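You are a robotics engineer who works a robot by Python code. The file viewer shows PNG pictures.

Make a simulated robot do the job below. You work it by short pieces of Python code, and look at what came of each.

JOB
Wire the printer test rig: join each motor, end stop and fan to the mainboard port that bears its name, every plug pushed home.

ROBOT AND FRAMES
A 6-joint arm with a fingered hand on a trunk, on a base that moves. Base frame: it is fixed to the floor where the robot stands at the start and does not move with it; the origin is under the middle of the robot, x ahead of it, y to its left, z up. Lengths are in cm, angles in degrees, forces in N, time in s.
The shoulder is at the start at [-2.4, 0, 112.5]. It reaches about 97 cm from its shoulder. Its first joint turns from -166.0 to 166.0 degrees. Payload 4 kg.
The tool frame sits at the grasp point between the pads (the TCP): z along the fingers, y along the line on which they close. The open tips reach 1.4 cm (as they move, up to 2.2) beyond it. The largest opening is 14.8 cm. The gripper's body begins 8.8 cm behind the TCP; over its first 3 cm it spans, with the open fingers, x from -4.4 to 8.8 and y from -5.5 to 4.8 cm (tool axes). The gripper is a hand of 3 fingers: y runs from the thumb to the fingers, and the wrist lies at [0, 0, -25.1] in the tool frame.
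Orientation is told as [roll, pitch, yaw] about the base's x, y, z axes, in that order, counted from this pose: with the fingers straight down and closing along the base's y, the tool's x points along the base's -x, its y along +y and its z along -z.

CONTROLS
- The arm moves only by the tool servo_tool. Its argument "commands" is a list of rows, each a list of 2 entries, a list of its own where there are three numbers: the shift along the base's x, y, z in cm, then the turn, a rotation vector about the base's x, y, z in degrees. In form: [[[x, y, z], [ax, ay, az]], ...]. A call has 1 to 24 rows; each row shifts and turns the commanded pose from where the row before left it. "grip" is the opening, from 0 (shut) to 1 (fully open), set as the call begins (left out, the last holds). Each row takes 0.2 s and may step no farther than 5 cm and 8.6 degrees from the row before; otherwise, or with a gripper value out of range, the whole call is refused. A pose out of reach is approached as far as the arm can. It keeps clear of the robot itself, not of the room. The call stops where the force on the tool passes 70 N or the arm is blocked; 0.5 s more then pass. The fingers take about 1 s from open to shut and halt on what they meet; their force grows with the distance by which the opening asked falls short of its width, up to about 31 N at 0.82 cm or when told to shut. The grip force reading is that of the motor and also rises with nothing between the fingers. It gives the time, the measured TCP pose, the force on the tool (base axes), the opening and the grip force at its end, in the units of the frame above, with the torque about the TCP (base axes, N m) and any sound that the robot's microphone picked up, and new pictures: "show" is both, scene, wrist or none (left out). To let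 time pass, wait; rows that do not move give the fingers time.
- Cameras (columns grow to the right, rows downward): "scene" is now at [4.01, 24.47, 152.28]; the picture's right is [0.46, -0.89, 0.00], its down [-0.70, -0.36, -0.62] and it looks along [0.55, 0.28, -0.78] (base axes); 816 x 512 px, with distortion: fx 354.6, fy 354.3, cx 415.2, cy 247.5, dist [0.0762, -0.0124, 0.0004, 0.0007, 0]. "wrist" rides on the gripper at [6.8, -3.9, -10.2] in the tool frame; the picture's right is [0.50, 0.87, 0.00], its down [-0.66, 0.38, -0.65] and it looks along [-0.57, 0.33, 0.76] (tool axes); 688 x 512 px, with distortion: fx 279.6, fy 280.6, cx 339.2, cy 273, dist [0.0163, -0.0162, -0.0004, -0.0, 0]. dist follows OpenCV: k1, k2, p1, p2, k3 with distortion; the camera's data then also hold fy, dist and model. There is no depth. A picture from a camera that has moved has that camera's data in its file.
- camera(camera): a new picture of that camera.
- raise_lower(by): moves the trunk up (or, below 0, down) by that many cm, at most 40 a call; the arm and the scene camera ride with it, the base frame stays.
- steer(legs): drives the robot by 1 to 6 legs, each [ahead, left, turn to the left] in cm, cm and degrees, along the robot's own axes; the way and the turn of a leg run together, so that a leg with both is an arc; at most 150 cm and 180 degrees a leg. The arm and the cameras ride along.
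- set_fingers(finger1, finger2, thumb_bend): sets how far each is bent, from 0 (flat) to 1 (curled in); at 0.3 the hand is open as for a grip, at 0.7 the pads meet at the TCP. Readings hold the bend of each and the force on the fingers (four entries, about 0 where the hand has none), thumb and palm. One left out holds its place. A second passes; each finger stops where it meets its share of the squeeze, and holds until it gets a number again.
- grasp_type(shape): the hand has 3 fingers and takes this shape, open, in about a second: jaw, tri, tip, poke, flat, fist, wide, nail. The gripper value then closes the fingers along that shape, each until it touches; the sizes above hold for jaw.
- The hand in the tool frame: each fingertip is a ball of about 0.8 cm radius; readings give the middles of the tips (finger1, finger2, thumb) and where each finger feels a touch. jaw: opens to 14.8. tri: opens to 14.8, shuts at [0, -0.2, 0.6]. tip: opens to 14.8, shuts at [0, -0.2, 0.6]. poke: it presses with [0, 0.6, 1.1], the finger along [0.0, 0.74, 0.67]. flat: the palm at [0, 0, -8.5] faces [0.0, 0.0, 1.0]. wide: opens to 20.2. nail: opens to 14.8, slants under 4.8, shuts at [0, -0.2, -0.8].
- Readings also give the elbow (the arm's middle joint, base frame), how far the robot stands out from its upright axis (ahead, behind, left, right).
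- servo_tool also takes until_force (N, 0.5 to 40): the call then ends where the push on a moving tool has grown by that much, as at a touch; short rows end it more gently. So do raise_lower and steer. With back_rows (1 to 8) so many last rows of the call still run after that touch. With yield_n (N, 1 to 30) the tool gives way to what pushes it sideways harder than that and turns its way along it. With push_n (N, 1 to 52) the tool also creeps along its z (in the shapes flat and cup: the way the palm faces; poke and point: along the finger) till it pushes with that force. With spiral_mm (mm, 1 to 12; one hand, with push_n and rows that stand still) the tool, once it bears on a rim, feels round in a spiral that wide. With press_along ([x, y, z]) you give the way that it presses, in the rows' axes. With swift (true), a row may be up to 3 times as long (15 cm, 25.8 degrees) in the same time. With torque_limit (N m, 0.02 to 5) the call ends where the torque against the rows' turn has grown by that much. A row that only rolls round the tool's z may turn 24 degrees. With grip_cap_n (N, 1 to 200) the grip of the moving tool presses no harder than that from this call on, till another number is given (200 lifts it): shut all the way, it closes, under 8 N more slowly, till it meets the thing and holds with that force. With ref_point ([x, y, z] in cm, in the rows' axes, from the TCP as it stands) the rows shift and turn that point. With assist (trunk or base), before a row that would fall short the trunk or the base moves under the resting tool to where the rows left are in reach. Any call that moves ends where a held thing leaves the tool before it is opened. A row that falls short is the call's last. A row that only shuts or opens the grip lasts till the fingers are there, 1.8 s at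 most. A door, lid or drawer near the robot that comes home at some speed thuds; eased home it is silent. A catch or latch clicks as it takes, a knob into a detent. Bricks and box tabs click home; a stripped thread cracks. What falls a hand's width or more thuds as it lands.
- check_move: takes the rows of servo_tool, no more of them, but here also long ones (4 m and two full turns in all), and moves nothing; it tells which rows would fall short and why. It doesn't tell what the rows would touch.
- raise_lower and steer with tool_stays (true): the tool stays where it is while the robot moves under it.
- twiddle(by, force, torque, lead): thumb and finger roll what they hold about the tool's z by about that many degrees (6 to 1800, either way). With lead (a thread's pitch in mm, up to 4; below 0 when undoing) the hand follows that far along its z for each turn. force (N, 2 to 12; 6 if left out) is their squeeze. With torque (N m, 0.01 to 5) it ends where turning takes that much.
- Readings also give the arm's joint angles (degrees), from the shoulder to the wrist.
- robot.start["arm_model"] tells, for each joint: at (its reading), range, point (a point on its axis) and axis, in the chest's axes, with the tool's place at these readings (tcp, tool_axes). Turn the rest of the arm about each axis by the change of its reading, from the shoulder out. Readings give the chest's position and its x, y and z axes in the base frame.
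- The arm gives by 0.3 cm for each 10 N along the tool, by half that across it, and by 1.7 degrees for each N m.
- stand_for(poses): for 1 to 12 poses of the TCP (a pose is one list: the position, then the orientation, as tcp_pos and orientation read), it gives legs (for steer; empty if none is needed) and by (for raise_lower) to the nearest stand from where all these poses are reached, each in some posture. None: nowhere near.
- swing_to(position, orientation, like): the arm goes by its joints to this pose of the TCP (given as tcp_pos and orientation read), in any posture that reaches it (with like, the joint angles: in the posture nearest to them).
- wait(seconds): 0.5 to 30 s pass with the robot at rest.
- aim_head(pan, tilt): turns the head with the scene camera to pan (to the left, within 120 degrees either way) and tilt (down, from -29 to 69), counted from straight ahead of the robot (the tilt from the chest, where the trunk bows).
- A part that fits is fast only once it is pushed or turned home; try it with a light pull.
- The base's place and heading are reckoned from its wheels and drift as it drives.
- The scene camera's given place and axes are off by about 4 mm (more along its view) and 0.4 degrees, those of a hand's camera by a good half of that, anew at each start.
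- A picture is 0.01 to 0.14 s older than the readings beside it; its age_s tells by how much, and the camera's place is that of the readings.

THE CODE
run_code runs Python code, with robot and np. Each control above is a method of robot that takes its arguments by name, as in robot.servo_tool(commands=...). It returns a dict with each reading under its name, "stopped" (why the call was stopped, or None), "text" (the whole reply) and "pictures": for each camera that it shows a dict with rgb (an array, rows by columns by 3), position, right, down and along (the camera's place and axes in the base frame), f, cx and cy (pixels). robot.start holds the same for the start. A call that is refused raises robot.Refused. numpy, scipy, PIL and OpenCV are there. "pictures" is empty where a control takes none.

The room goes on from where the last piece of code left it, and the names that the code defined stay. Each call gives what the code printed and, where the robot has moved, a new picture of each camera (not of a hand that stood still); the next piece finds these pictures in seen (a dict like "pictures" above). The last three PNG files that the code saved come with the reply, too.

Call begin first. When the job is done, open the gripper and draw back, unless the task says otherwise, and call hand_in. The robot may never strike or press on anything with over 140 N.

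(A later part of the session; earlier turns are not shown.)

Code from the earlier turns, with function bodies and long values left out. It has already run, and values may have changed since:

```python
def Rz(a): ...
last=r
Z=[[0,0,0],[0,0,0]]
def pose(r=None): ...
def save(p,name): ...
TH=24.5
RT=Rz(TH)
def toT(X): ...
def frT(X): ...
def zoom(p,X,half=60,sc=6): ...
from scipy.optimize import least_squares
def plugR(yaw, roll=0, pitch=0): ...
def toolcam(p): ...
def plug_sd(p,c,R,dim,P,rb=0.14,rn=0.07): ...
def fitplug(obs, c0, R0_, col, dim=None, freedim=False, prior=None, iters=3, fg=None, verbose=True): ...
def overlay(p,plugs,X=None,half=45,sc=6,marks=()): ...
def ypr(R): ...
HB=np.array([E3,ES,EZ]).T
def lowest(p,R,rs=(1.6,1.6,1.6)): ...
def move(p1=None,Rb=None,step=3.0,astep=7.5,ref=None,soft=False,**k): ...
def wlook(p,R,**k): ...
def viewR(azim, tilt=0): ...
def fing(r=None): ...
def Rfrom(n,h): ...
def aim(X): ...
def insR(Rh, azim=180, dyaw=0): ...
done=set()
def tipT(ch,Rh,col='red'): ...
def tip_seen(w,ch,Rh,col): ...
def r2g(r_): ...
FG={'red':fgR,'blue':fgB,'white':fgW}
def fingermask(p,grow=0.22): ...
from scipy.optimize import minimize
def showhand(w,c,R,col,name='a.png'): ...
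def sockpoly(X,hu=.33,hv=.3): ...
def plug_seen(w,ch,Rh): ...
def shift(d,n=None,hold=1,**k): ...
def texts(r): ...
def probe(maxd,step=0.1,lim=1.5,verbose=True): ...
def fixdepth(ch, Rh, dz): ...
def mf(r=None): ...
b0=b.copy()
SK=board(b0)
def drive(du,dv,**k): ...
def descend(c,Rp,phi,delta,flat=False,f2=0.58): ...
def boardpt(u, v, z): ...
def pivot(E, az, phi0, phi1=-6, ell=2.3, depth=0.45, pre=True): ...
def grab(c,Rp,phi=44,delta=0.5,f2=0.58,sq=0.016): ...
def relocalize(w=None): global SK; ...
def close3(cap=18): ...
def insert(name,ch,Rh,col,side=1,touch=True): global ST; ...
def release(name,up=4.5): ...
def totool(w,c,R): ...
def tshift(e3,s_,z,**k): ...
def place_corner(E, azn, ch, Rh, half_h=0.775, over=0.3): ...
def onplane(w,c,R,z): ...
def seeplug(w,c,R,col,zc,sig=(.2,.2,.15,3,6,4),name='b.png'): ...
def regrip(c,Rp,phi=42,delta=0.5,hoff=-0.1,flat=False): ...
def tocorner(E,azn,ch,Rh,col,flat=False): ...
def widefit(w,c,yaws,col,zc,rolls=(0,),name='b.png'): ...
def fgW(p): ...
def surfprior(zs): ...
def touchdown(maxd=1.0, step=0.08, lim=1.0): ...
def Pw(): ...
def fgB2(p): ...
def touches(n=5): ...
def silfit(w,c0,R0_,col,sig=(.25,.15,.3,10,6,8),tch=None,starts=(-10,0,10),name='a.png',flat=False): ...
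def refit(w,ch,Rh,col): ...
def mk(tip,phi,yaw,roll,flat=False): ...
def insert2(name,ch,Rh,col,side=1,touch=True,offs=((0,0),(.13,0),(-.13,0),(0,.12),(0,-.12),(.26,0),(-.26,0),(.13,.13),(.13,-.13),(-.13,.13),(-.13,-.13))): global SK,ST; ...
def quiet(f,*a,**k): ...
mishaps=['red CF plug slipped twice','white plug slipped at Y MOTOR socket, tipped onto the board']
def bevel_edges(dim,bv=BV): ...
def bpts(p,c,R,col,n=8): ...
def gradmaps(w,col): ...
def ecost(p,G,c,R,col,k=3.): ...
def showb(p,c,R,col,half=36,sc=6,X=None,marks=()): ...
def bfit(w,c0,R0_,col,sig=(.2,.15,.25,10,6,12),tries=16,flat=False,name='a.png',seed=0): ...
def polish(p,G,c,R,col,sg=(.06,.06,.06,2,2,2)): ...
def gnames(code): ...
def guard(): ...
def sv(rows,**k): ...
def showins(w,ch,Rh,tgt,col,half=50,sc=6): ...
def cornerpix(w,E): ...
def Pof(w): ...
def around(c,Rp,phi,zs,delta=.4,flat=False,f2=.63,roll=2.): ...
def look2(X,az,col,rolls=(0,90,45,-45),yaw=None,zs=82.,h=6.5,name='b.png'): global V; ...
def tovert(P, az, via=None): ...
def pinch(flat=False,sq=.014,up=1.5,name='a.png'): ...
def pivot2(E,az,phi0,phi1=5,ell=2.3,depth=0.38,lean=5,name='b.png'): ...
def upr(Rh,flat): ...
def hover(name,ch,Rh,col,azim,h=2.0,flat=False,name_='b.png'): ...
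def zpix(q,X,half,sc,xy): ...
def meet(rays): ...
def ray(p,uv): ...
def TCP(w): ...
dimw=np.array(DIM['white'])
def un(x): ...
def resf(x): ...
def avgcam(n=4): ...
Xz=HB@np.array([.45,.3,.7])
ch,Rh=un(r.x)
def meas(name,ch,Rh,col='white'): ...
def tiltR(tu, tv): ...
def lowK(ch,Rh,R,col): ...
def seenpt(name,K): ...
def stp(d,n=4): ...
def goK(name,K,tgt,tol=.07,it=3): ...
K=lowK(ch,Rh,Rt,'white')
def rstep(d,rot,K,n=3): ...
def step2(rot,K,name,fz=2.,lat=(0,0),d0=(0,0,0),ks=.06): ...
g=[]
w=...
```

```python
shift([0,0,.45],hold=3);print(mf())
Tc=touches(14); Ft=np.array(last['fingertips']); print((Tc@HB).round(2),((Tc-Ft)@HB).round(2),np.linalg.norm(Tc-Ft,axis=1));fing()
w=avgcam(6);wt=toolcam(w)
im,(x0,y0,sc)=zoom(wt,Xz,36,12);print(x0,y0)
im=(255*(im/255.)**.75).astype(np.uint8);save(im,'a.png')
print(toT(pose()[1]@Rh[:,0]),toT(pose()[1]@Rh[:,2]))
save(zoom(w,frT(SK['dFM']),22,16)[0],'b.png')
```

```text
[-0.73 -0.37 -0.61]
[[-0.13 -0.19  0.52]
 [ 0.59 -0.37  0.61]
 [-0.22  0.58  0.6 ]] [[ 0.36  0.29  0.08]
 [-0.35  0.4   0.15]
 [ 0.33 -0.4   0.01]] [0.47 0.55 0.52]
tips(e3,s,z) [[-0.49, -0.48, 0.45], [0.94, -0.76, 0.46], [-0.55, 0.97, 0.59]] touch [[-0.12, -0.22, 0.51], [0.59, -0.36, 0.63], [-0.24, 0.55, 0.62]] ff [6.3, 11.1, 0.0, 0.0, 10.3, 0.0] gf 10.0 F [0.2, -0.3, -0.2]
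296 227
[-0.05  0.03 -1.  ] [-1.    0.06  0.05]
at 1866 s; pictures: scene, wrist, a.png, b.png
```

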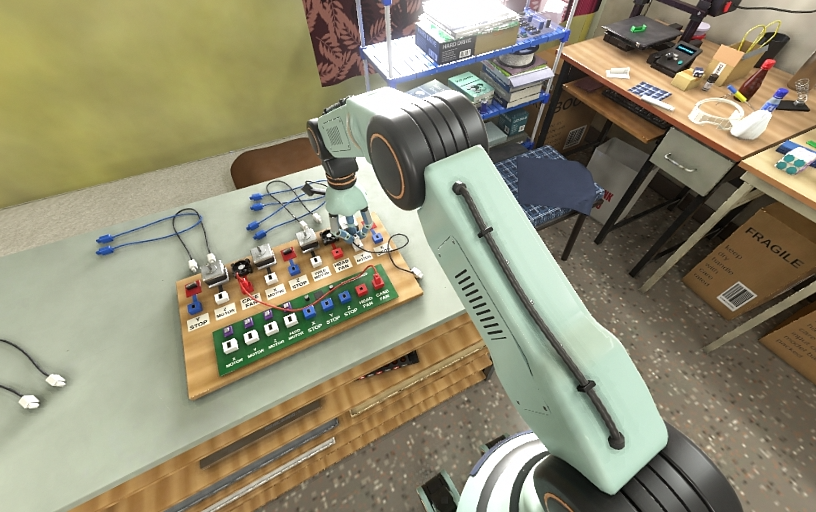

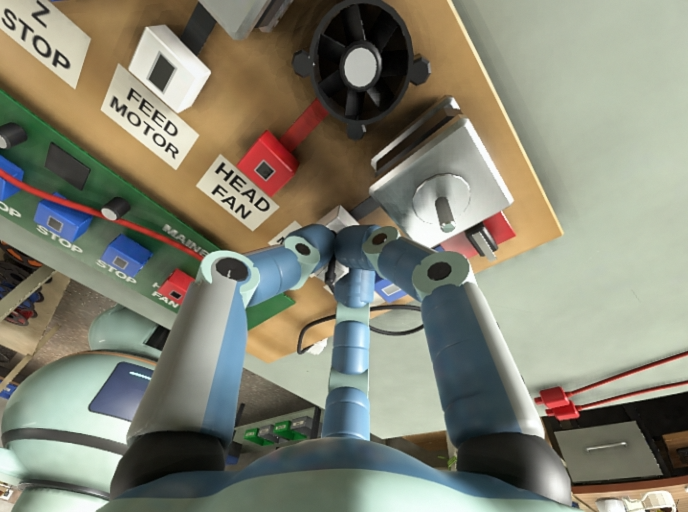

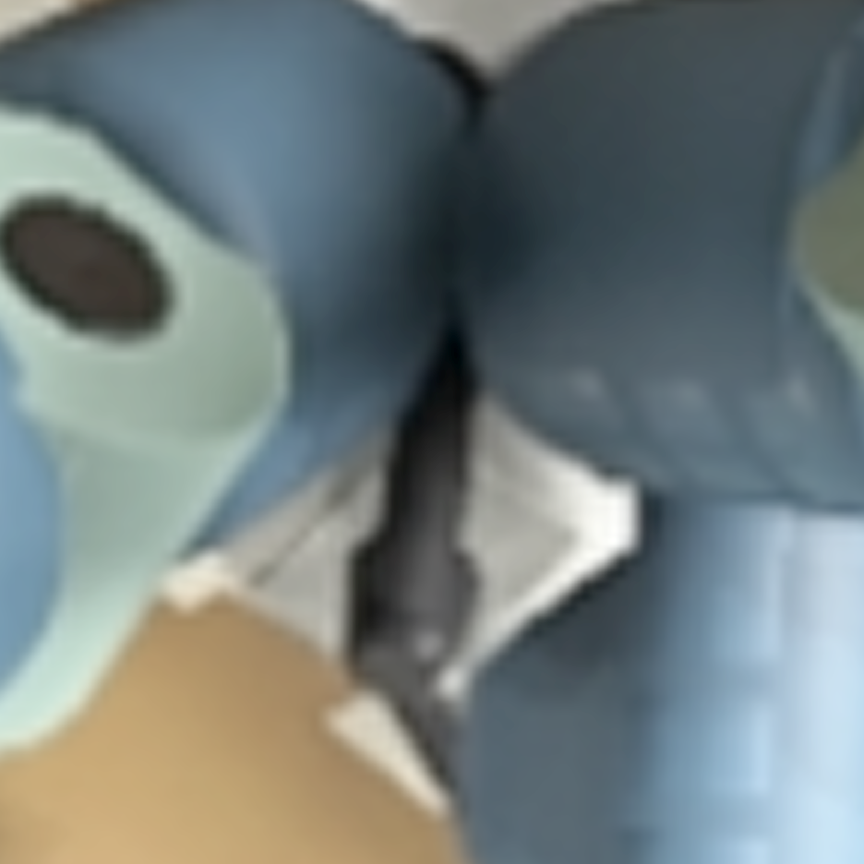

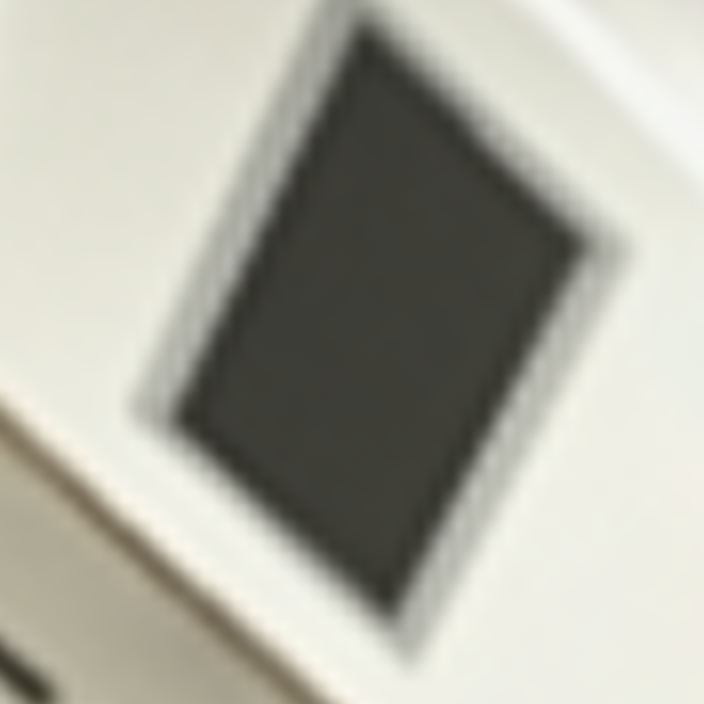

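```python
pts=np.array([(480,665),(550,610),(620,562),(640,500),(640,535),(240,605),(290,635),(335,665)],float)/12+[x0-.5,y0-.5]
def resf(x):
    c,R=un(x);e=list(plug_sd(wt,c,R,dimw,pts)/.4)
    L=(Tc-c)@R;N=((Tc-Ft)/np.linalg.norm(Tc-Ft,axis=1)[:,None])@R
    e+= [(abs(L[0,2])-.74)/.08,(abs(L[1,1])-.56)/.04,(abs(L[2,1])-.56)/.04,N[1,0]/.15,N[1,2]/.15,N[2,0]/.15,N[2,2]/.15,N[0,0]/.15]
    return np.array(e)
r=least_squares(resf,[.3,.03,2.75,0,-5,-48],x_scale=[.1,.1,.1,5,5,5]);print(r.x.round(2),r.fun.round(1),np.sqrt(np.diag(np.linalg.inv(r.jac.T@r.jac))).round(2))
ch2,Rh2=un(r.x);save(showb(wt,ch2,Rh2,'white',36,12,X=Xz),'a.png');print(((Tc-ch2)@Rh2).round(2))
print(toT(pose()[1]@Rh2[:,0]),toT(pose()[1]@Rh2[:,2]),meas('dYM',ch2,Rh2)[0])
```

```text
[  0.2   -0.08   2.77  -5.89  -9.83 -50.87] [ 0.1 -0.3  0.4 -0.8  0.7  0.3 -0.2 -0.1 -0.   1.4  1.5  1.4  0.   0.5  0.2 -0.2] [0.12 0.11 0.07 3.11 2.51 1.89]
[[-0.3   0.04 -0.74]
 [-0.25  0.62 -0.28]
 [-0.35 -0.62 -0.33]]
[ 0.07 -0.01 -1.  ] [-0.99 -0.14 -0.07] [0.33 0.08 0.09]
at 1866 s; pictures: a.png
```

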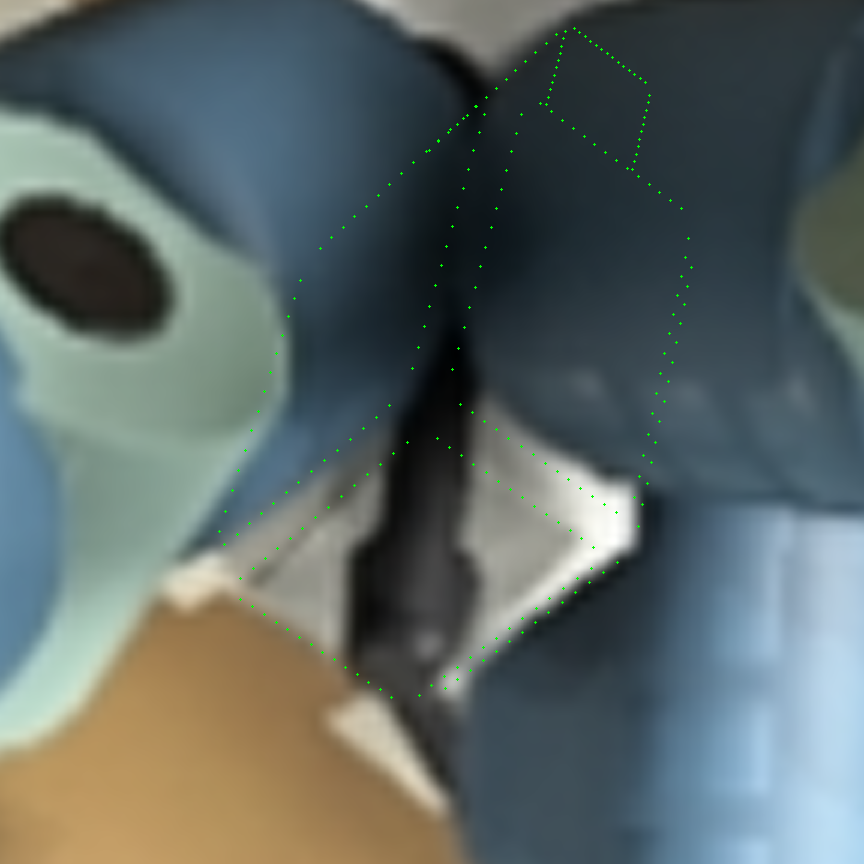

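```python
e_,w_=meas('dYM',ch2,Rh2)
def resf2(x):
    c,R=un(x);return np.concatenate([resf(x),(toT(tip_seen(w_,c,R,'white')-frT(SK['dYM']))[:2]-[.03,.05])/.1])
r=least_squares(resf2,r.x,x_scale=[.1,.1,.1,5,5,5]);print(r.x.round(2),r.fun.round(1));ch,Rh=un(r.x)
Ri=insR(upr(Rh,True),270,dyaw=-1.5);Tp=tipT(ch,Rh,'white')
p,R=pose();move(p+R@Tp+[0,0,.15]-Ri@Tp,Ri,ref=Tp,step=.3,astep=3)
e,w=goK('dYM',Tp,[0,0,.15]);print(e,toT(pose()[1]@Rh[:,0]),toT(pose()[1]@Rh[:,2]));fing()
for i in range(10):
    F=stp([0,0,-.05])
    if F[2]>1.2: break
e,w=seenpt('dYM',Tp);print(e,F)
r=sv([Z]*4,push_n=9,spiral_mm=3,press_along=[0,0,-1.]);print(r['text'][:900])
e,w2=seenpt('dYM',Tp);print(e);fing()
save(np.hstack([showins(q,ch,Rh,frT(SK['dYM']),'white',40,8) for q in (w,w2)]),'a.png')
```

```text
[  0.34   0.02   2.83  -3.1   -7.59 -49.72] [ 0.3  0.1  1.1 -1.2  0.2  0.1 -0.5 -0.6  0.4  1.1  1.9  1.4  0.   0.5  0.   0.2  1.3  0. ]
[ 0.01 -0.01  0.15] [ 0.  0. -1.] [-1.    0.03 -0.  ]
tips(e3,s,z) [[-0.49, -0.48, 0.45], [0.94, -0.76, 0.46], [-0.48, 0.91, 0.71]] touch [[-0.07, -0.19, 0.51], [0.56, -0.35, 0.43], [-0.19, 0.61, 0.65]] ff [6.0, 10.7, 0.0, 0.0, 10.9, 0.0] gf 10.2 F [-0.4, 0.0, -0.3]
[ 0.04 -0.01  0.02] [0.17 0.24 1.72]
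clock: 1888.2
tcp_pos: [58.34, 31.09, 87.5]
orientation: [-5.2, -6.6, -147.2]
contact_force: [0.3, 1.1, 9.3]
mean force: [-0.19, 0.68, 5.57]
wrist_torque: [0.02, -0.04, -0.04]
gripper_width: 0.31
finger_force: 14.3
shape: jaw
bend: [0.71, 0.7, 0.69]
finger forces: [10.3, 13.1, 0.0, 0.1, 15.7, 0.0]
fingertips: [[0.63, 0.14, 0.42], [-0.26, 1.09, 0.41], [0.0, -1.1, 0.73]]
touch: [[0.12, 0.15, 0.49], [-0.25, 0.63, 0.5], [-0.12, -0.56, 0.6]]
joint angles: [-4.3, 51.1, 0.0, 65.9, 4.6, 62.6, 83.3]
elbow: [35.04, 15.89, 128.52]
joints allow a turn about the tool's z of: [90.0, -250.0]
the tool went since the first touch: [0.13, 0.05, -0.32]
trunk travel left (down, up): [-27.4, 4.3]
robot x, y, heading: [7.32, 1.31, 23.7]
stands out: [69.0, 27.9, 35.6, 26.0]
chest position: [2.47, -0.9, 112.9]
chest axes: [[0.9061, 0.4017, -0.1326], [-0.4052, 0.9142, -0.0001], [0.1212, 0.0538, 0.9912]]
head pan,
[ 0.21 -0.05 -0.43]
tips(e3,s,z) [[-0.48, -0.44, 0.42], [0.77, -0.81, 0.41], [-0.55, 0.95, 0.73]] touch [[-0.03, -0.19, 0.49], [0.53, -0.42, 0.5], [-0.18, 0.54, 0.6]] ff [10.3, 13.1, 0.0, 0.1, 15.7, 0.0] gf 14.3 F [0.3, 1.1, 9.3]
at 1888 s; pictures: scene, wrist, a.png
```

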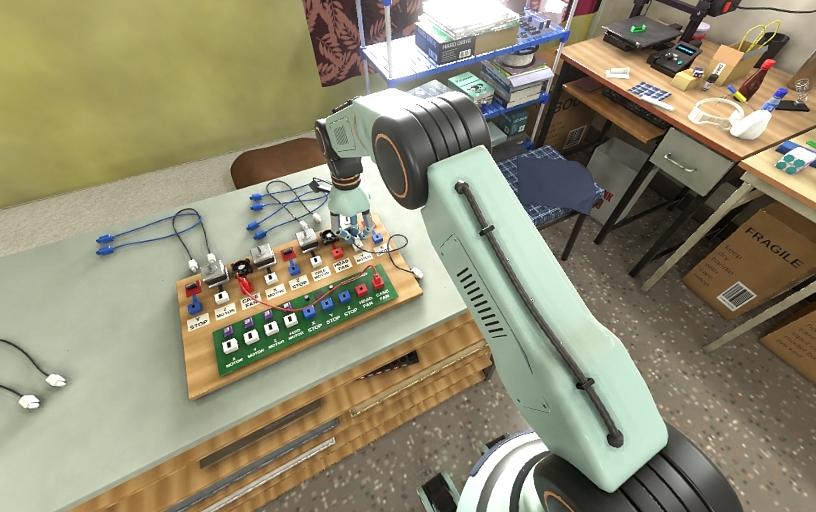

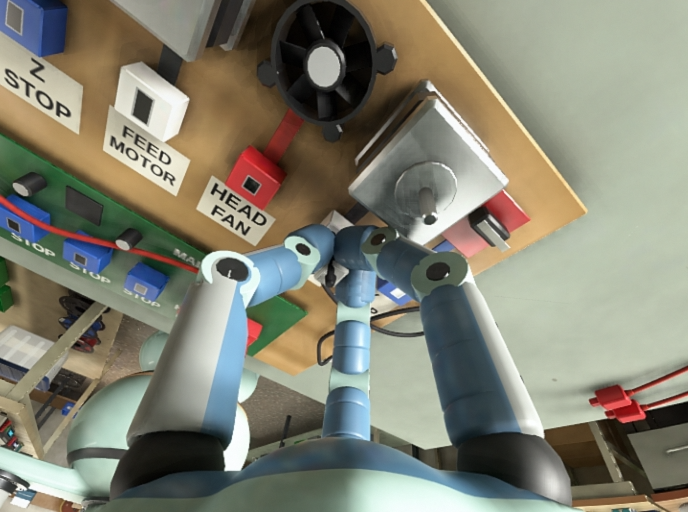

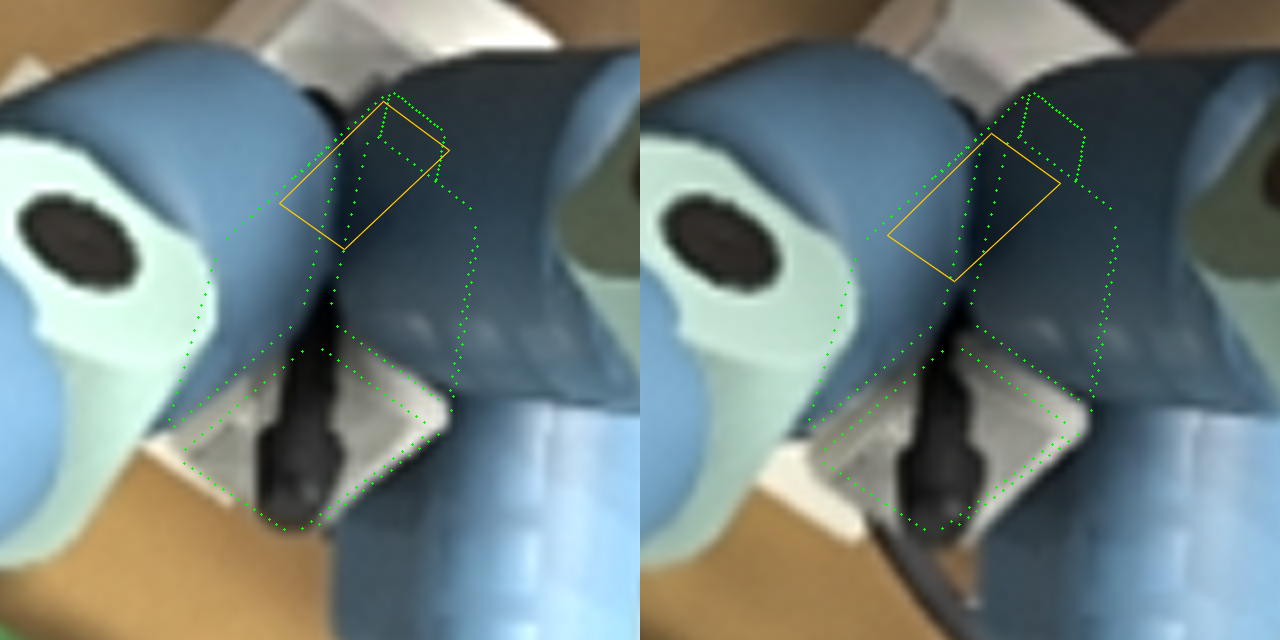

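```python
print(r['text'][900:])
for pn in (12,14.5):
    r=sv([Z]*10,push_n=pn,press_along=[0,0,-1.]);e,w2=seenpt('dYM',Tp);print(pn,e,mf(),r['wrist_torque'],texts(r),r['stopped']);fing()
    if e[2]<-.75: break
save(showins(w2,ch,Rh,frT(SK['dYM']),'white',40,8),'a.png')
```

```text
tilt: [-26.6, 52.4]
12 [ 0.19 -0.03 -0.6 ] [ 1.25  1.61 11.6 ] [0.04, -0.07, -0.08] [] None
tips(e3,s,z) [[-0.43, -0.31, 0.4], [0.77, -0.81, 0.41], [-0.55, 0.95, 0.73]] touch [[-0.05, -0.05, 0.52], [0.54, -0.42, 0.51], [-0.29, 0.6, 0.58]] ff [14.0, 13.0, 0.0, 0.0, 16.1, 0.0] gf 14.0 F [0.3, 1.9, 12.2]
14.5 [ 0.2  -0.04 -0.66] [-0.32  1.97 13.81] [0.09, -0.13, -0.04] [] None
tips(e3,s,z) [[-0.43, -0.31, 0.4], [0.77, -0.81, 0.41], [-0.55, 0.95, 0.73]] touch [[-0.19, -0.11, 0.42], [0.5, -0.41, 0.51], [-0.19, 0.53, 0.65]] ff [16.4, 13.1, 0.1, 0.0, 16.4, 0.0] gf 13.9 F [-0.8, 2.3, 13.9]
at 1893 s; pictures: scene, wrist, a.png
```

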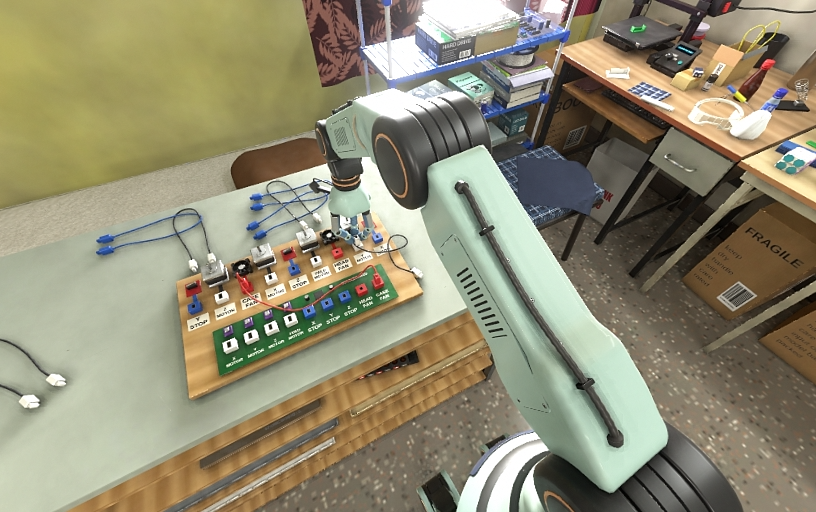

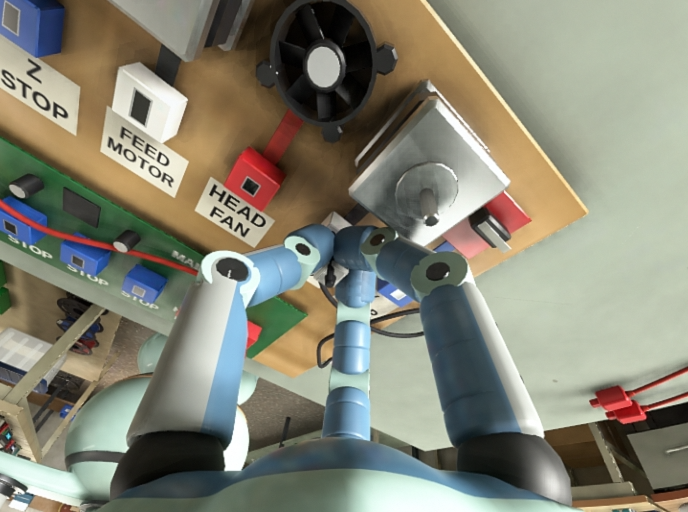

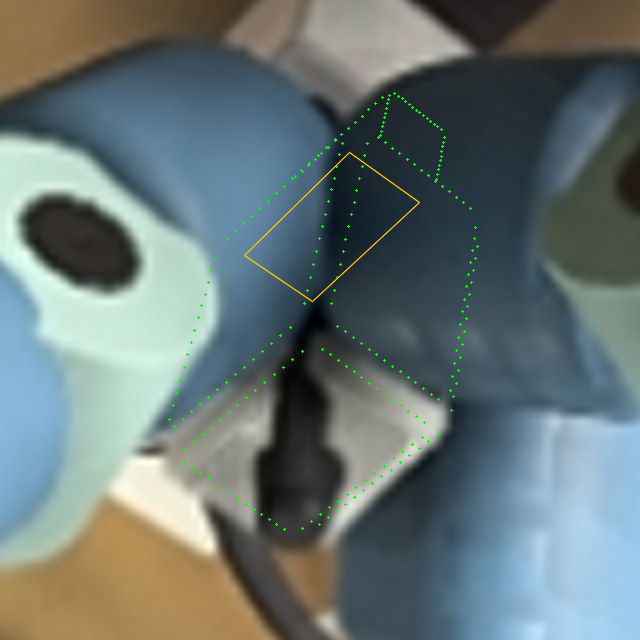

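```python
mishaps.append('finger link pressed on Y motor top edge with ~5 N (inferred from torque) while pushing the plug')
for i in range(8):
    F=stp([0,0,min(.15,max(.04,mf()[2]/40))])
    print(F,last['wrist_torque'],last['finger forces'])
    if F[2]<1.2: break
e,w=seenpt('dYM',Tp);print(e)
sv([Z]*5,grip=r2g(1.9),grip_cap_n=200);fing()
w=avgcam();quiet(relocalize,w)
save(zoom(w,frT(SK['dYM'])+[0,0,1],50,8)[0],'a.png')
```

```text
[ 1.82  1.32 10.74] [0.05, -0.09, -0.03] [13.0, 13.2, 0.0, 0.1, 15.8, 0.0]
[0.73 1.85 8.71] [0.03, -0.07, -0.04] [12.9, 13.0, 0.1, 0.0, 15.8, 0.1]
[1.19 2.01 4.62] [0.05, 0.0, -0.05] [11.0, 12.9, 0.0, 0.0, 15.4, 0.0]
[1.27 2.19 2.88] [0.05, 0.0, -0.04] [9.8, 12.5, 0.0, 0.0, 15.4, 0.0]
[0.53 0.61 0.48] [0.06, -0.01, 0.01] [7.5, 10.1, 0.0, 0.0, 11.1, 0.1]
[ 0.16 -0.03 -0.53]
tips(e3,s,z) [[-0.79, -1.54, 0.42], [1.94, 0.07, 0.58], [-1.0, 1.75, 0.62]] touch [[-1.69, -3.18, -0.04], None, None] ff [14.3, 0.4, 0.0, 0.1, 0.0, 0.0] gf 0.0 F [-9.4, -1.4, 11.3]
at 1900 s; pictures: scene, wrist, a.png
```

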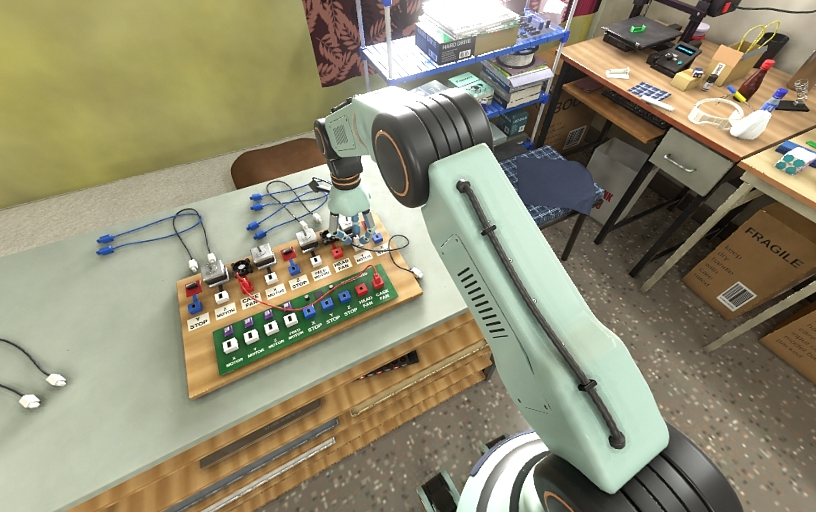

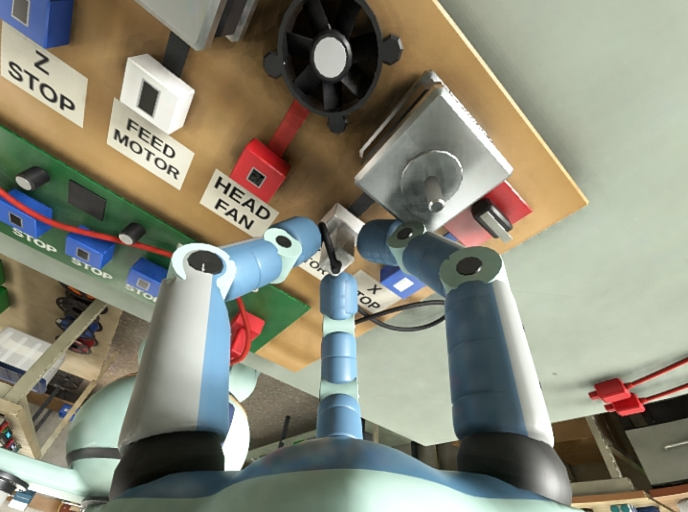

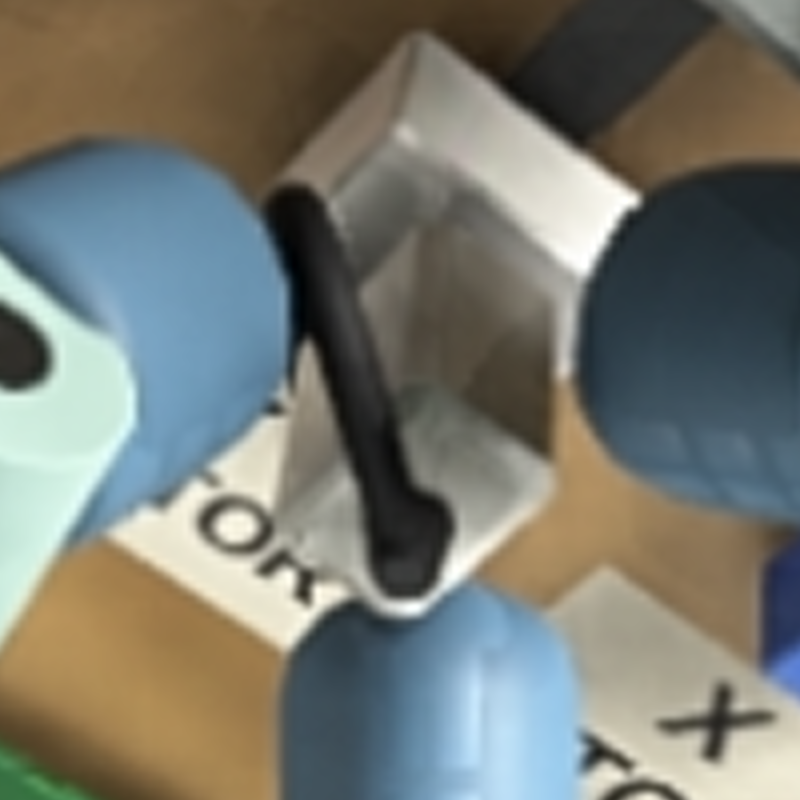

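```python
mishaps.append('opening finger pressed on Y motor edge with ~14 N')
shift([0,0,1.5],n=4);fing()
shift([0,0,2.5],n=4);fing()
X=frT(SK['dYM']);V=[avgcam(3)]
for a in (10,-20):
    move(X+[0,0,6.3],viewR(a),step=1.5,astep=7);V.append(avgcam(3))
print(last['joint angles'])
def seated(name,depth,tilt=(0,0)):
    R=tiltR(*tilt)@Rfrom(np.array([0,0,-1.]),RT@Rz(b0[3])@np.array([1.,0,0]));return frT(SK[name])-R[:,0]*(1.85-depth),R
g=[]
for q in V:
    quiet(relocalize,q);c,R=seated('dYM',.55);g.append(showb(q,c,R,'white',36,7))
save(np.hstack(g),'a.png')
```

```text
tips(e3,s,z) [[-1.38, -2.32, 0.79], [1.81, 0.04, 0.68], [-1.0, 1.75, 0.62]] touch [[-1.99, -2.91, 0.96], None, None] ff [3.0, 0.0, 0.0, 0.0, 0.1, 0.0] gf 0.1 F [-1.7, -1.1, 2.5]
tips(e3,s,z) [[-0.99, -1.69, 0.61], [1.81, 0.04, 0.68], [-1.0, 1.75, 0.62]] touch [] ff [0.0, 0.0, 0.0, 0.0, 0.1, 0.0] gf 0.2 F [0.3, -0.1, -0.1]
[-6.5, 41.5, 0.0, 77.8, -1.3, 53.2, 146.9]
at 1905 s; pictures: scene, wrist, a.png
```

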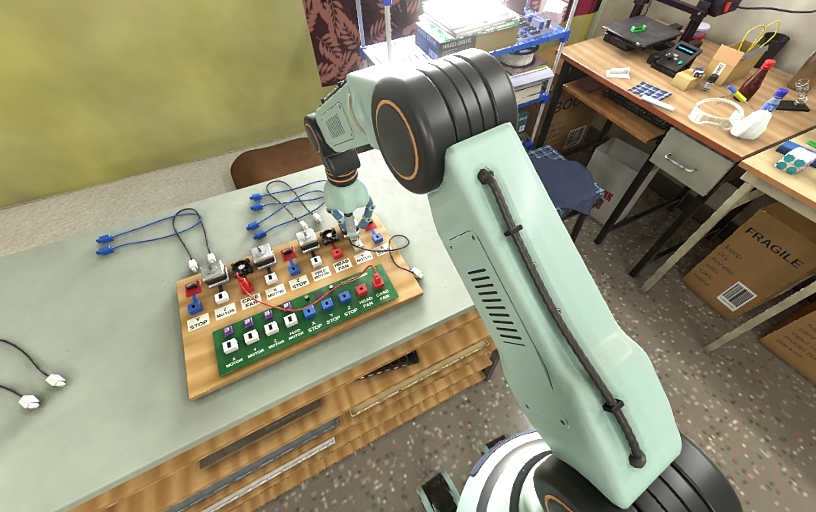

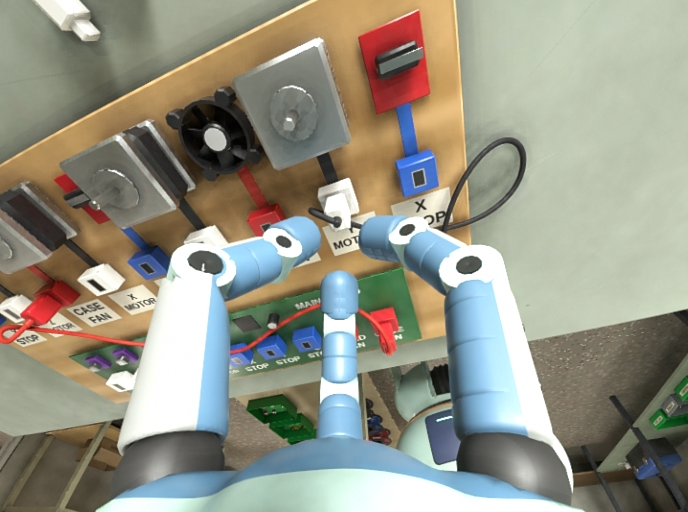

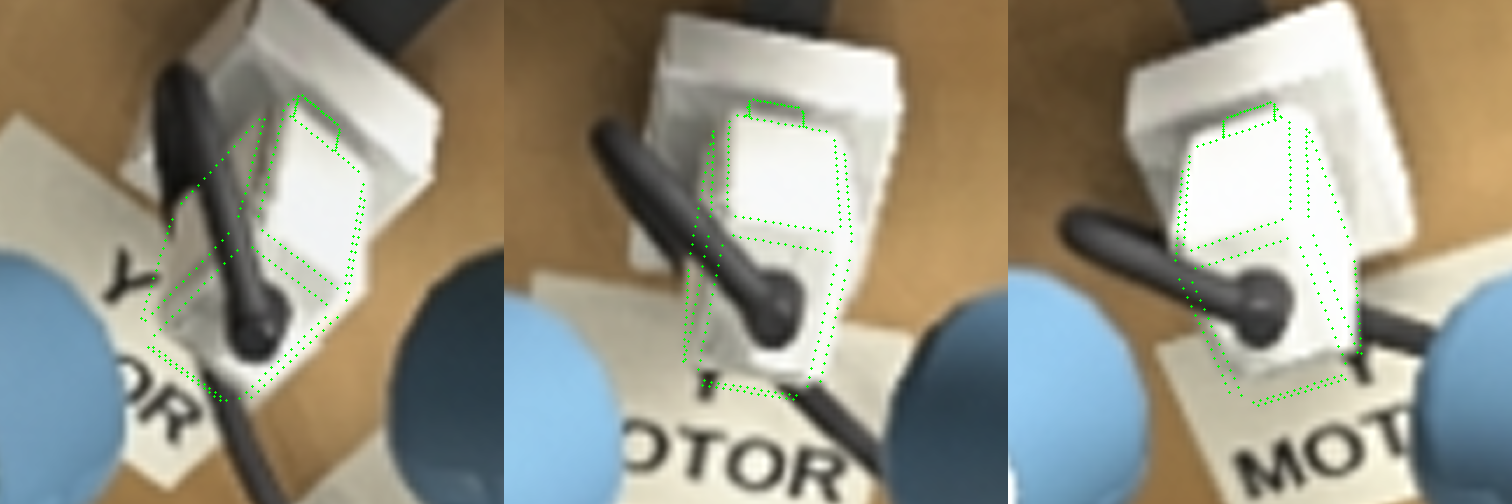

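```python
def fitseat(name,V,col,d0=(.4,.6,.8),name_='b.png'):
    Gs=[];S=[]
    for q in V:
        quiet(relocalize,q);Gs.append(gradmaps(q,col));S.append(frT(SK[name]))
    def un_(x,s0):
        R=tiltR(x[1]*10,x[2]*10)@Rfrom(np.array([0,0,-1.]),RT@Rz(b0[3])@np.array([1.,0,0]));return s0+frT([x[3],x[4],0])-R[:,0]*(1.85-x[0]),R
    cost=lambda x,s_:sum(ecost(q,G[s_],*un_(x,s0),col) for q,G,s0 in zip(V,Gs,S))+.5*((x[1]/.8)**2+(x[2]/.8)**2+(x[3]/.04)**2+(x[4]/.04)**2)
    res=[]
    for d in d0:
        x=np.array([d,0,0,0,0.])
        for s_ in (1.3,.6): x=minimize(cost,x,args=(s_,),method='Nelder-Mead',options=dict(initial_simplex=np.vstack([x,x+np.diag([.08,.3,.3,.03,.03])]),maxfev=220,xatol=.005,fatol=.02)).x
        res.append((cost(x,.6),x))
    res.sort(key=lambda t:t[0]);x=res[0][1];print('seat',name,[(round(float(a)),y.round(2).tolist()) for a,y in res])
    if name_: save(np.hstack([showb(q,*un_(x,s0),col,32,6) for q,s0 in zip(V,S)]),name_)
    return x
x=fitseat('dYM',V,'white')
move(frT(SK['dYM'])+[0,0,6.3],viewR(0));sv([Z]*6,grip=0.0,grip_cap_n=6);fing()
C3=np.array(last['fingertips']).mean(0);print(C3@HB)
top=2.9-x[0];off=np.radians(x[1:3]*10)*top
e,w=goK('dYM',C3,[off[0],off[1],top+1.3]);print(e)
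for i in range(26):
    F=stp([0,0,-.1]);e,w=seenpt('dYM',C3);print(e,F,last['finger forces'],texts(last))
    if F[2]>13 or np.hypot(*F[:2])>4: break
fing()
```

```text
seat dYM [(-70, [0.7, 0.29, -0.27, 0.03, -0.02]), (-68, [0.6, 0.54, -0.28, -0.03, -0.01]), (-67, [0.51, 0.66, -0.11, -0.01, -0.03])]
tips(e3,s,z) [[-0.33, -0.65, 0.74], [0.77, -0.04, 0.73], [-0.25, 0.61, 0.75]] touch [] ff [0.0, 0.0, 0.0, 0.0, 0.0, 0.0] gf 6.1 F [0.2, 0.6, 0.7]
[ 0.07 -0.03  0.74]
[ 0.1  -0.14  3.53]
[ 0.1  -0.14  3.38] [ 0.07 -0.3   2.32] [0.0, 0.1, 0.0, 0.0, 0.0, 0.0] []
[ 0.04 -0.14  3.37] [ 0.36 -0.31  2.96] [0.0, 0.0, 0.0, 0.0, 0.1, 0.0] []
[ 0.04 -0.13  3.36] [ 0.31 -0.17  4.53] [0.0, 0.0, 0.0, 0.0, 0.1, 0.0] []
[ 0.03 -0.13  3.35] [ 0.09 -0.52  6.84] [0.0, 0.1, 0.0, 0.0, 0.0, 0.1] []
[ 0.04 -0.14  3.24] [ 0.38 -0.27  8.23] [0.0, 0.0, 0.0, 0.0, 0.0, 0.0] []
[ 0.05 -0.15  3.21] [ 0.18 -0.27  8.72] [0.0, 0.1, 0.0, 0.0, 0.0, 0.0] []
[ 0.04 -0.15  3.07] [-0.48 -0.58  8.38] [0.0, 0.0, 0.1, 0.0, 0.0, 0.0] ['heard: snap']
[ 0.05 -0.15  3.06] [-0.08 -1.01  8.75] [0.0, 0.0, 0.0, 0.1, 0.0, 0.0] []
[ 0.06 -0.13  3.06] [-1.52 -1.46 10.81] [0.0, 0.0, 0.0, 0.0, 0.0, 0.0] []
[ 0.02 -0.15  3.04] [-1.67 -0.58 12.64] [0.0, 0.1, 0.1, 0.1, 0.1, 0.0] []
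[ 0.02 -0.15  3.04] [-1.84 -0.6  12.77] [0.0, 0.0, 0.0, 0.0, 0.1, 0.1] []
[ 0.04 -0.15  3.01] [-2.71 -2.06 16.96] [18.3, 0.1, 0.0, 0.1, 0.0, 0.0] []
tips(e3,s,z) [[-0.33, -0.65, 0.74], [0.79, -0.1, 0.59], [-0.31, 0.55, 0.59]] touch [[-0.17, -0.32, 0.91], None, None] ff [18.3, 0.1, 0.0, 0.1, 0.0, 0.0] gf 5.4 F [-1.9, -3.7, 16.4]
at 1922 s; pictures: scene, wrist, b.png
```

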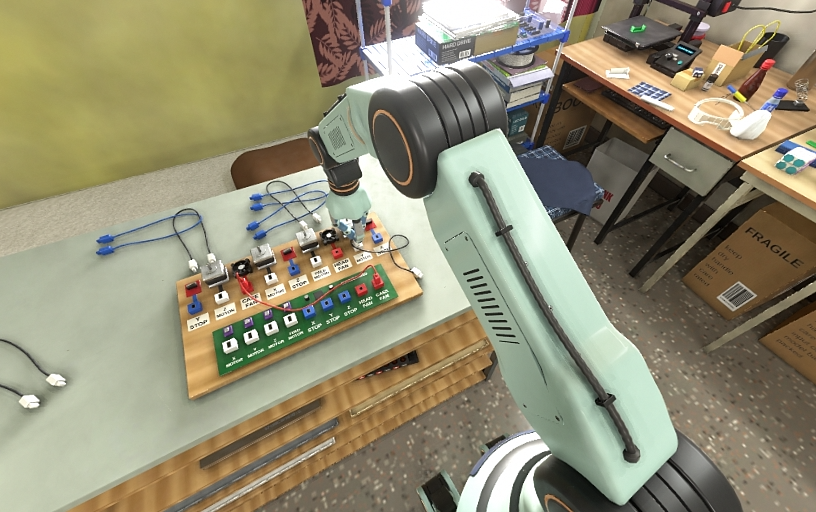

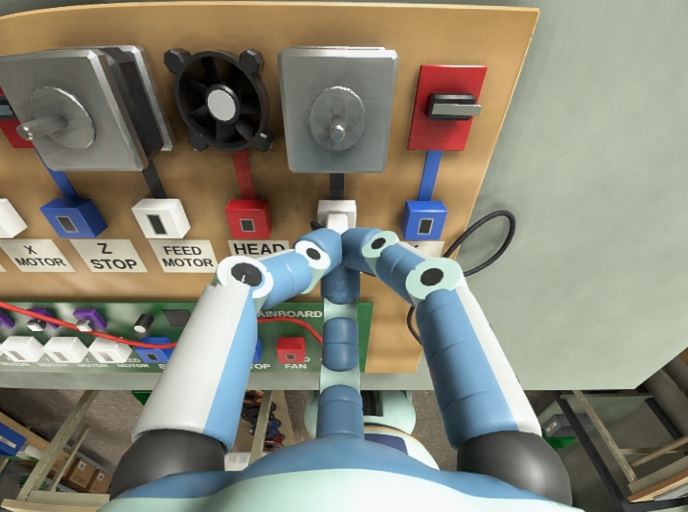

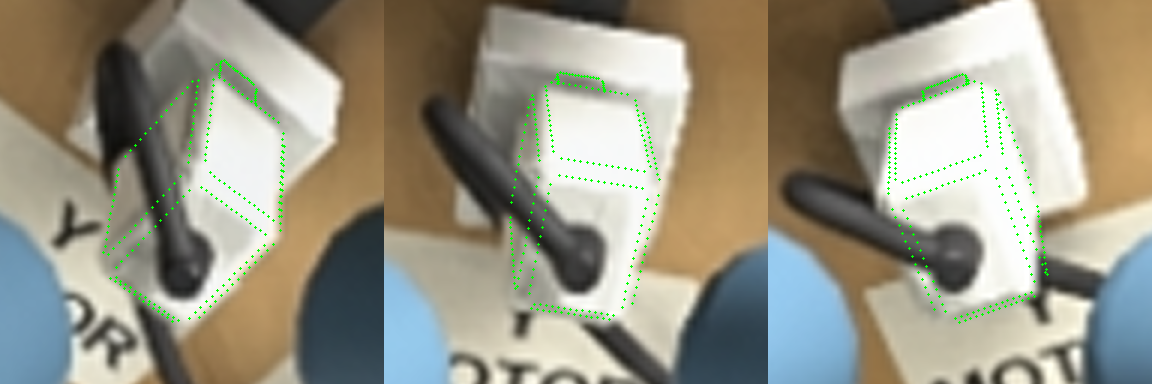

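```python
shift([0,0,1.0],n=3);shift([0,0,3.5],n=4);sv([Z]*4,grip=r2g(2.2),grip_cap_n=200)
done.add('dYM')
V=[]
for a in (0,50):
    move(frT(SK['dYM'])+[0,0,6.3],viewR(a),step=1.5,astep=7);V.append(avgcam(3))
x=fitseat('dYM',V,'white',(.6,.8))
move(frT([58,-3,100]),viewR(90));s=aim(frT([52,0,84]));save(zoom(s,frT([52,-2,84]),75,6)[0],'c.png')
```

```text
seat dYM [(-62, [0.78, 0.21, -0.13, 0.02, 0.0]), (-62, [0.79, 0.28, -0.13, 0.01, 0.0])]
at 1931 s; pictures: scene, wrist, b.png, c.png
```

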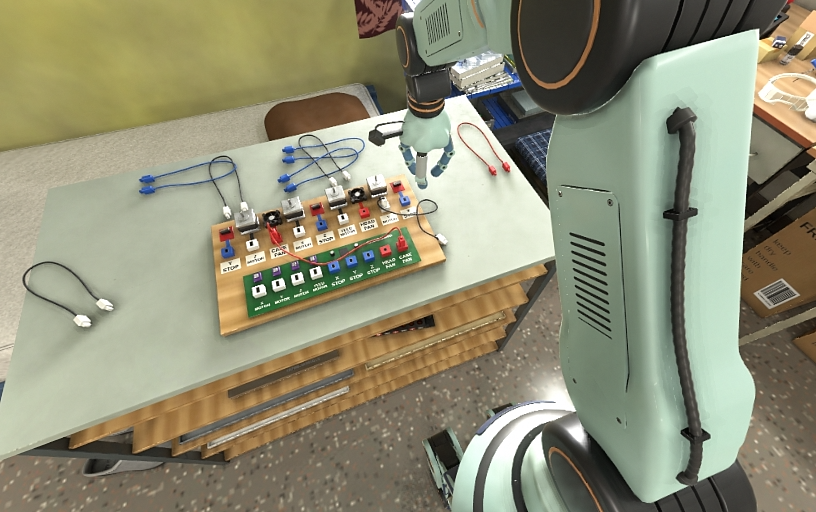

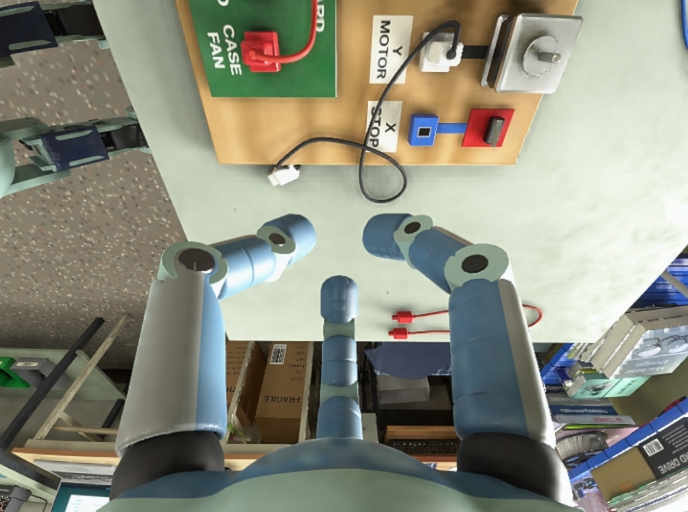

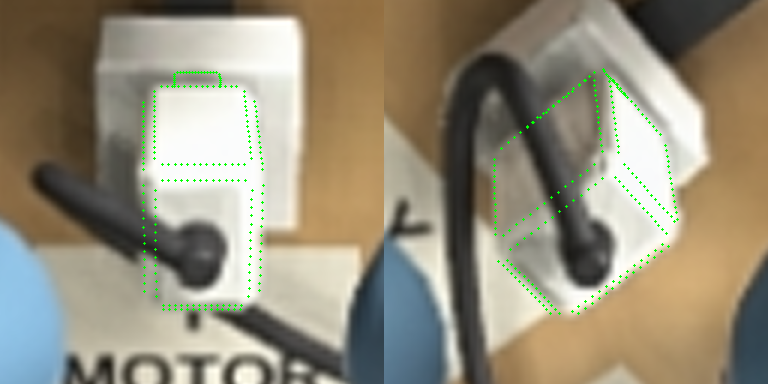

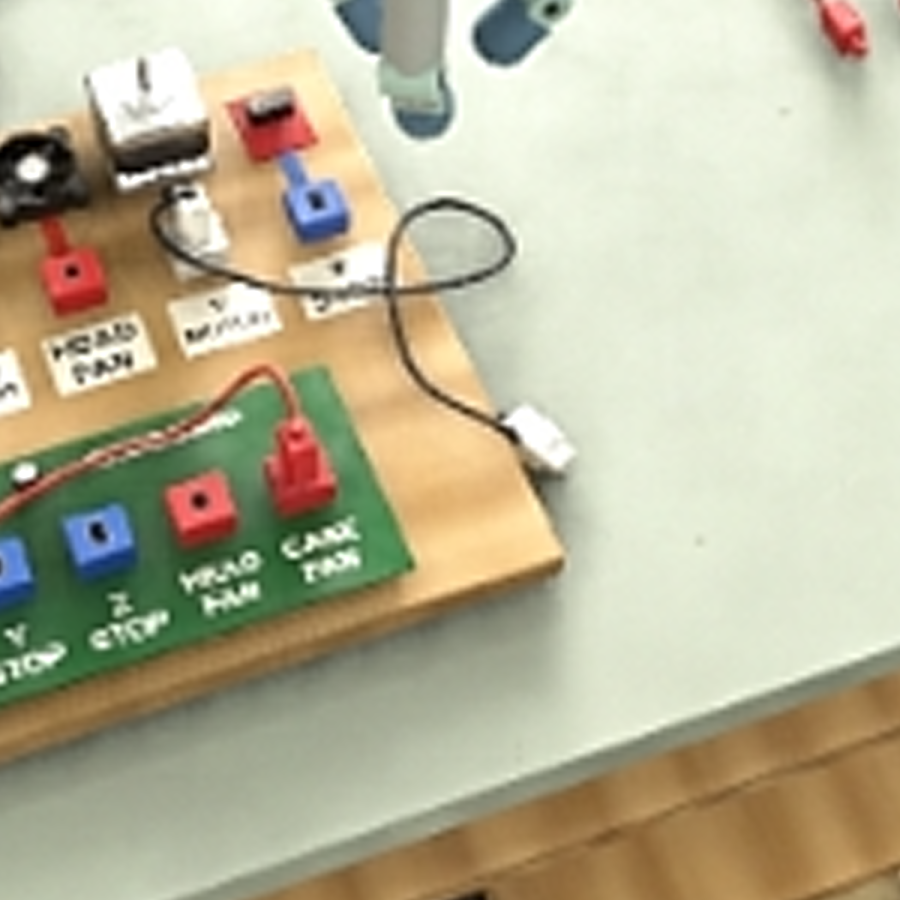

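```python
X=frT([50.5,-5.8,83.2]);V=[]
for a in (90,150,210):
    move(X+[0,0,7],viewR(a),step=2,astep=8);V.append(avgcam(2))
print(last['joint angles'])
save(np.hstack([zoom(q,X,50,5)[0] for q in V]),'a.png')
```

```text
[4.3, 25.3, 0.0, 113.3, 1.1, 33.8, -96.1]
at 1937 s; pictures: scene, wrist, a.png
```

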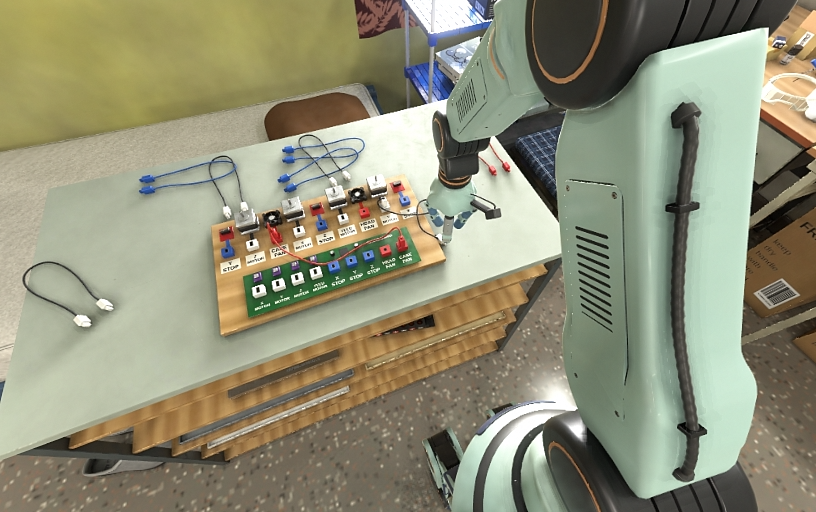

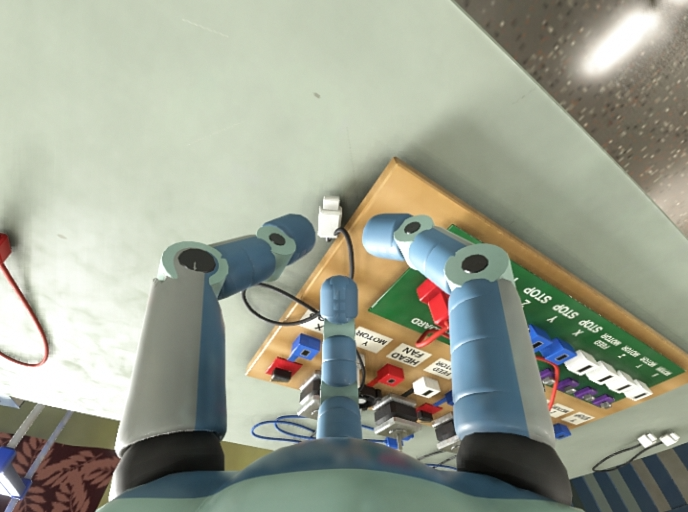

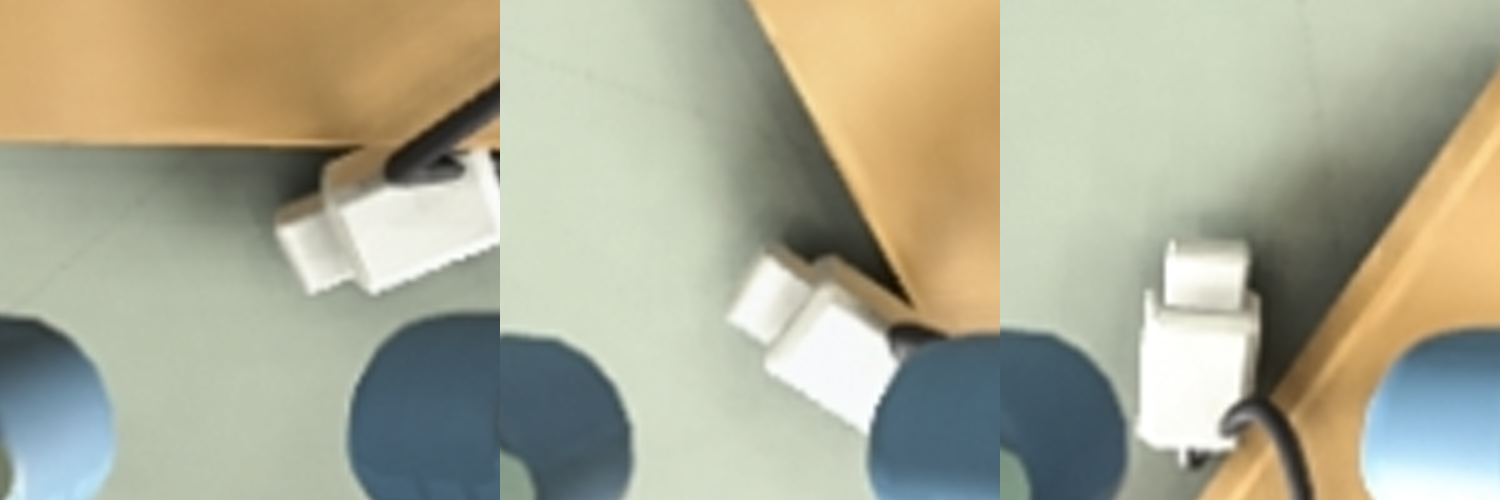

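```python
X=frT([51.9,-5.5,83.2])
V.append(wlook(X+frT([-1.5,1,7]),viewR(210)));V.append(wlook(X+frT([0,-1,7]),viewR(255)))
obs=[(v,fingermask(v)) for v in V]
res=[fitplug(obs,X,plugR(TH+208,90,pt),'white',fg=FG['white'],iters=3) for pt in (0,25)]
for c,R,d,e in res: print(toT(c),ypr(R),e)
c,R,d,e=min(res,key=lambda t:t[3]);save(np.hstack([overlay(q,[(c,R,d)],half=38,sc=4) for q in V]),'a.png');print(lowest(c,R,d) if True else '',last['joint angles'])
```

```text
[52.67 -5.5  82.72] [-159.33    5.8   114.04] 0.2796968849281757
[52.67 -5.5  82.72] [-159.36    6.14  114.08] 0.27987792684280777
{'f1': np.float64(82.3), 'f2': np.float64(82.16), 'th': np.float64(78.86), 'body': np.float64(82.78), 'cam': np.float64(80.54)} [5.3, 26.3, 0.0, 110.3, 1.5, 35.9, -141.6]
at 1940 s; pictures: scene, wrist, a.png
```

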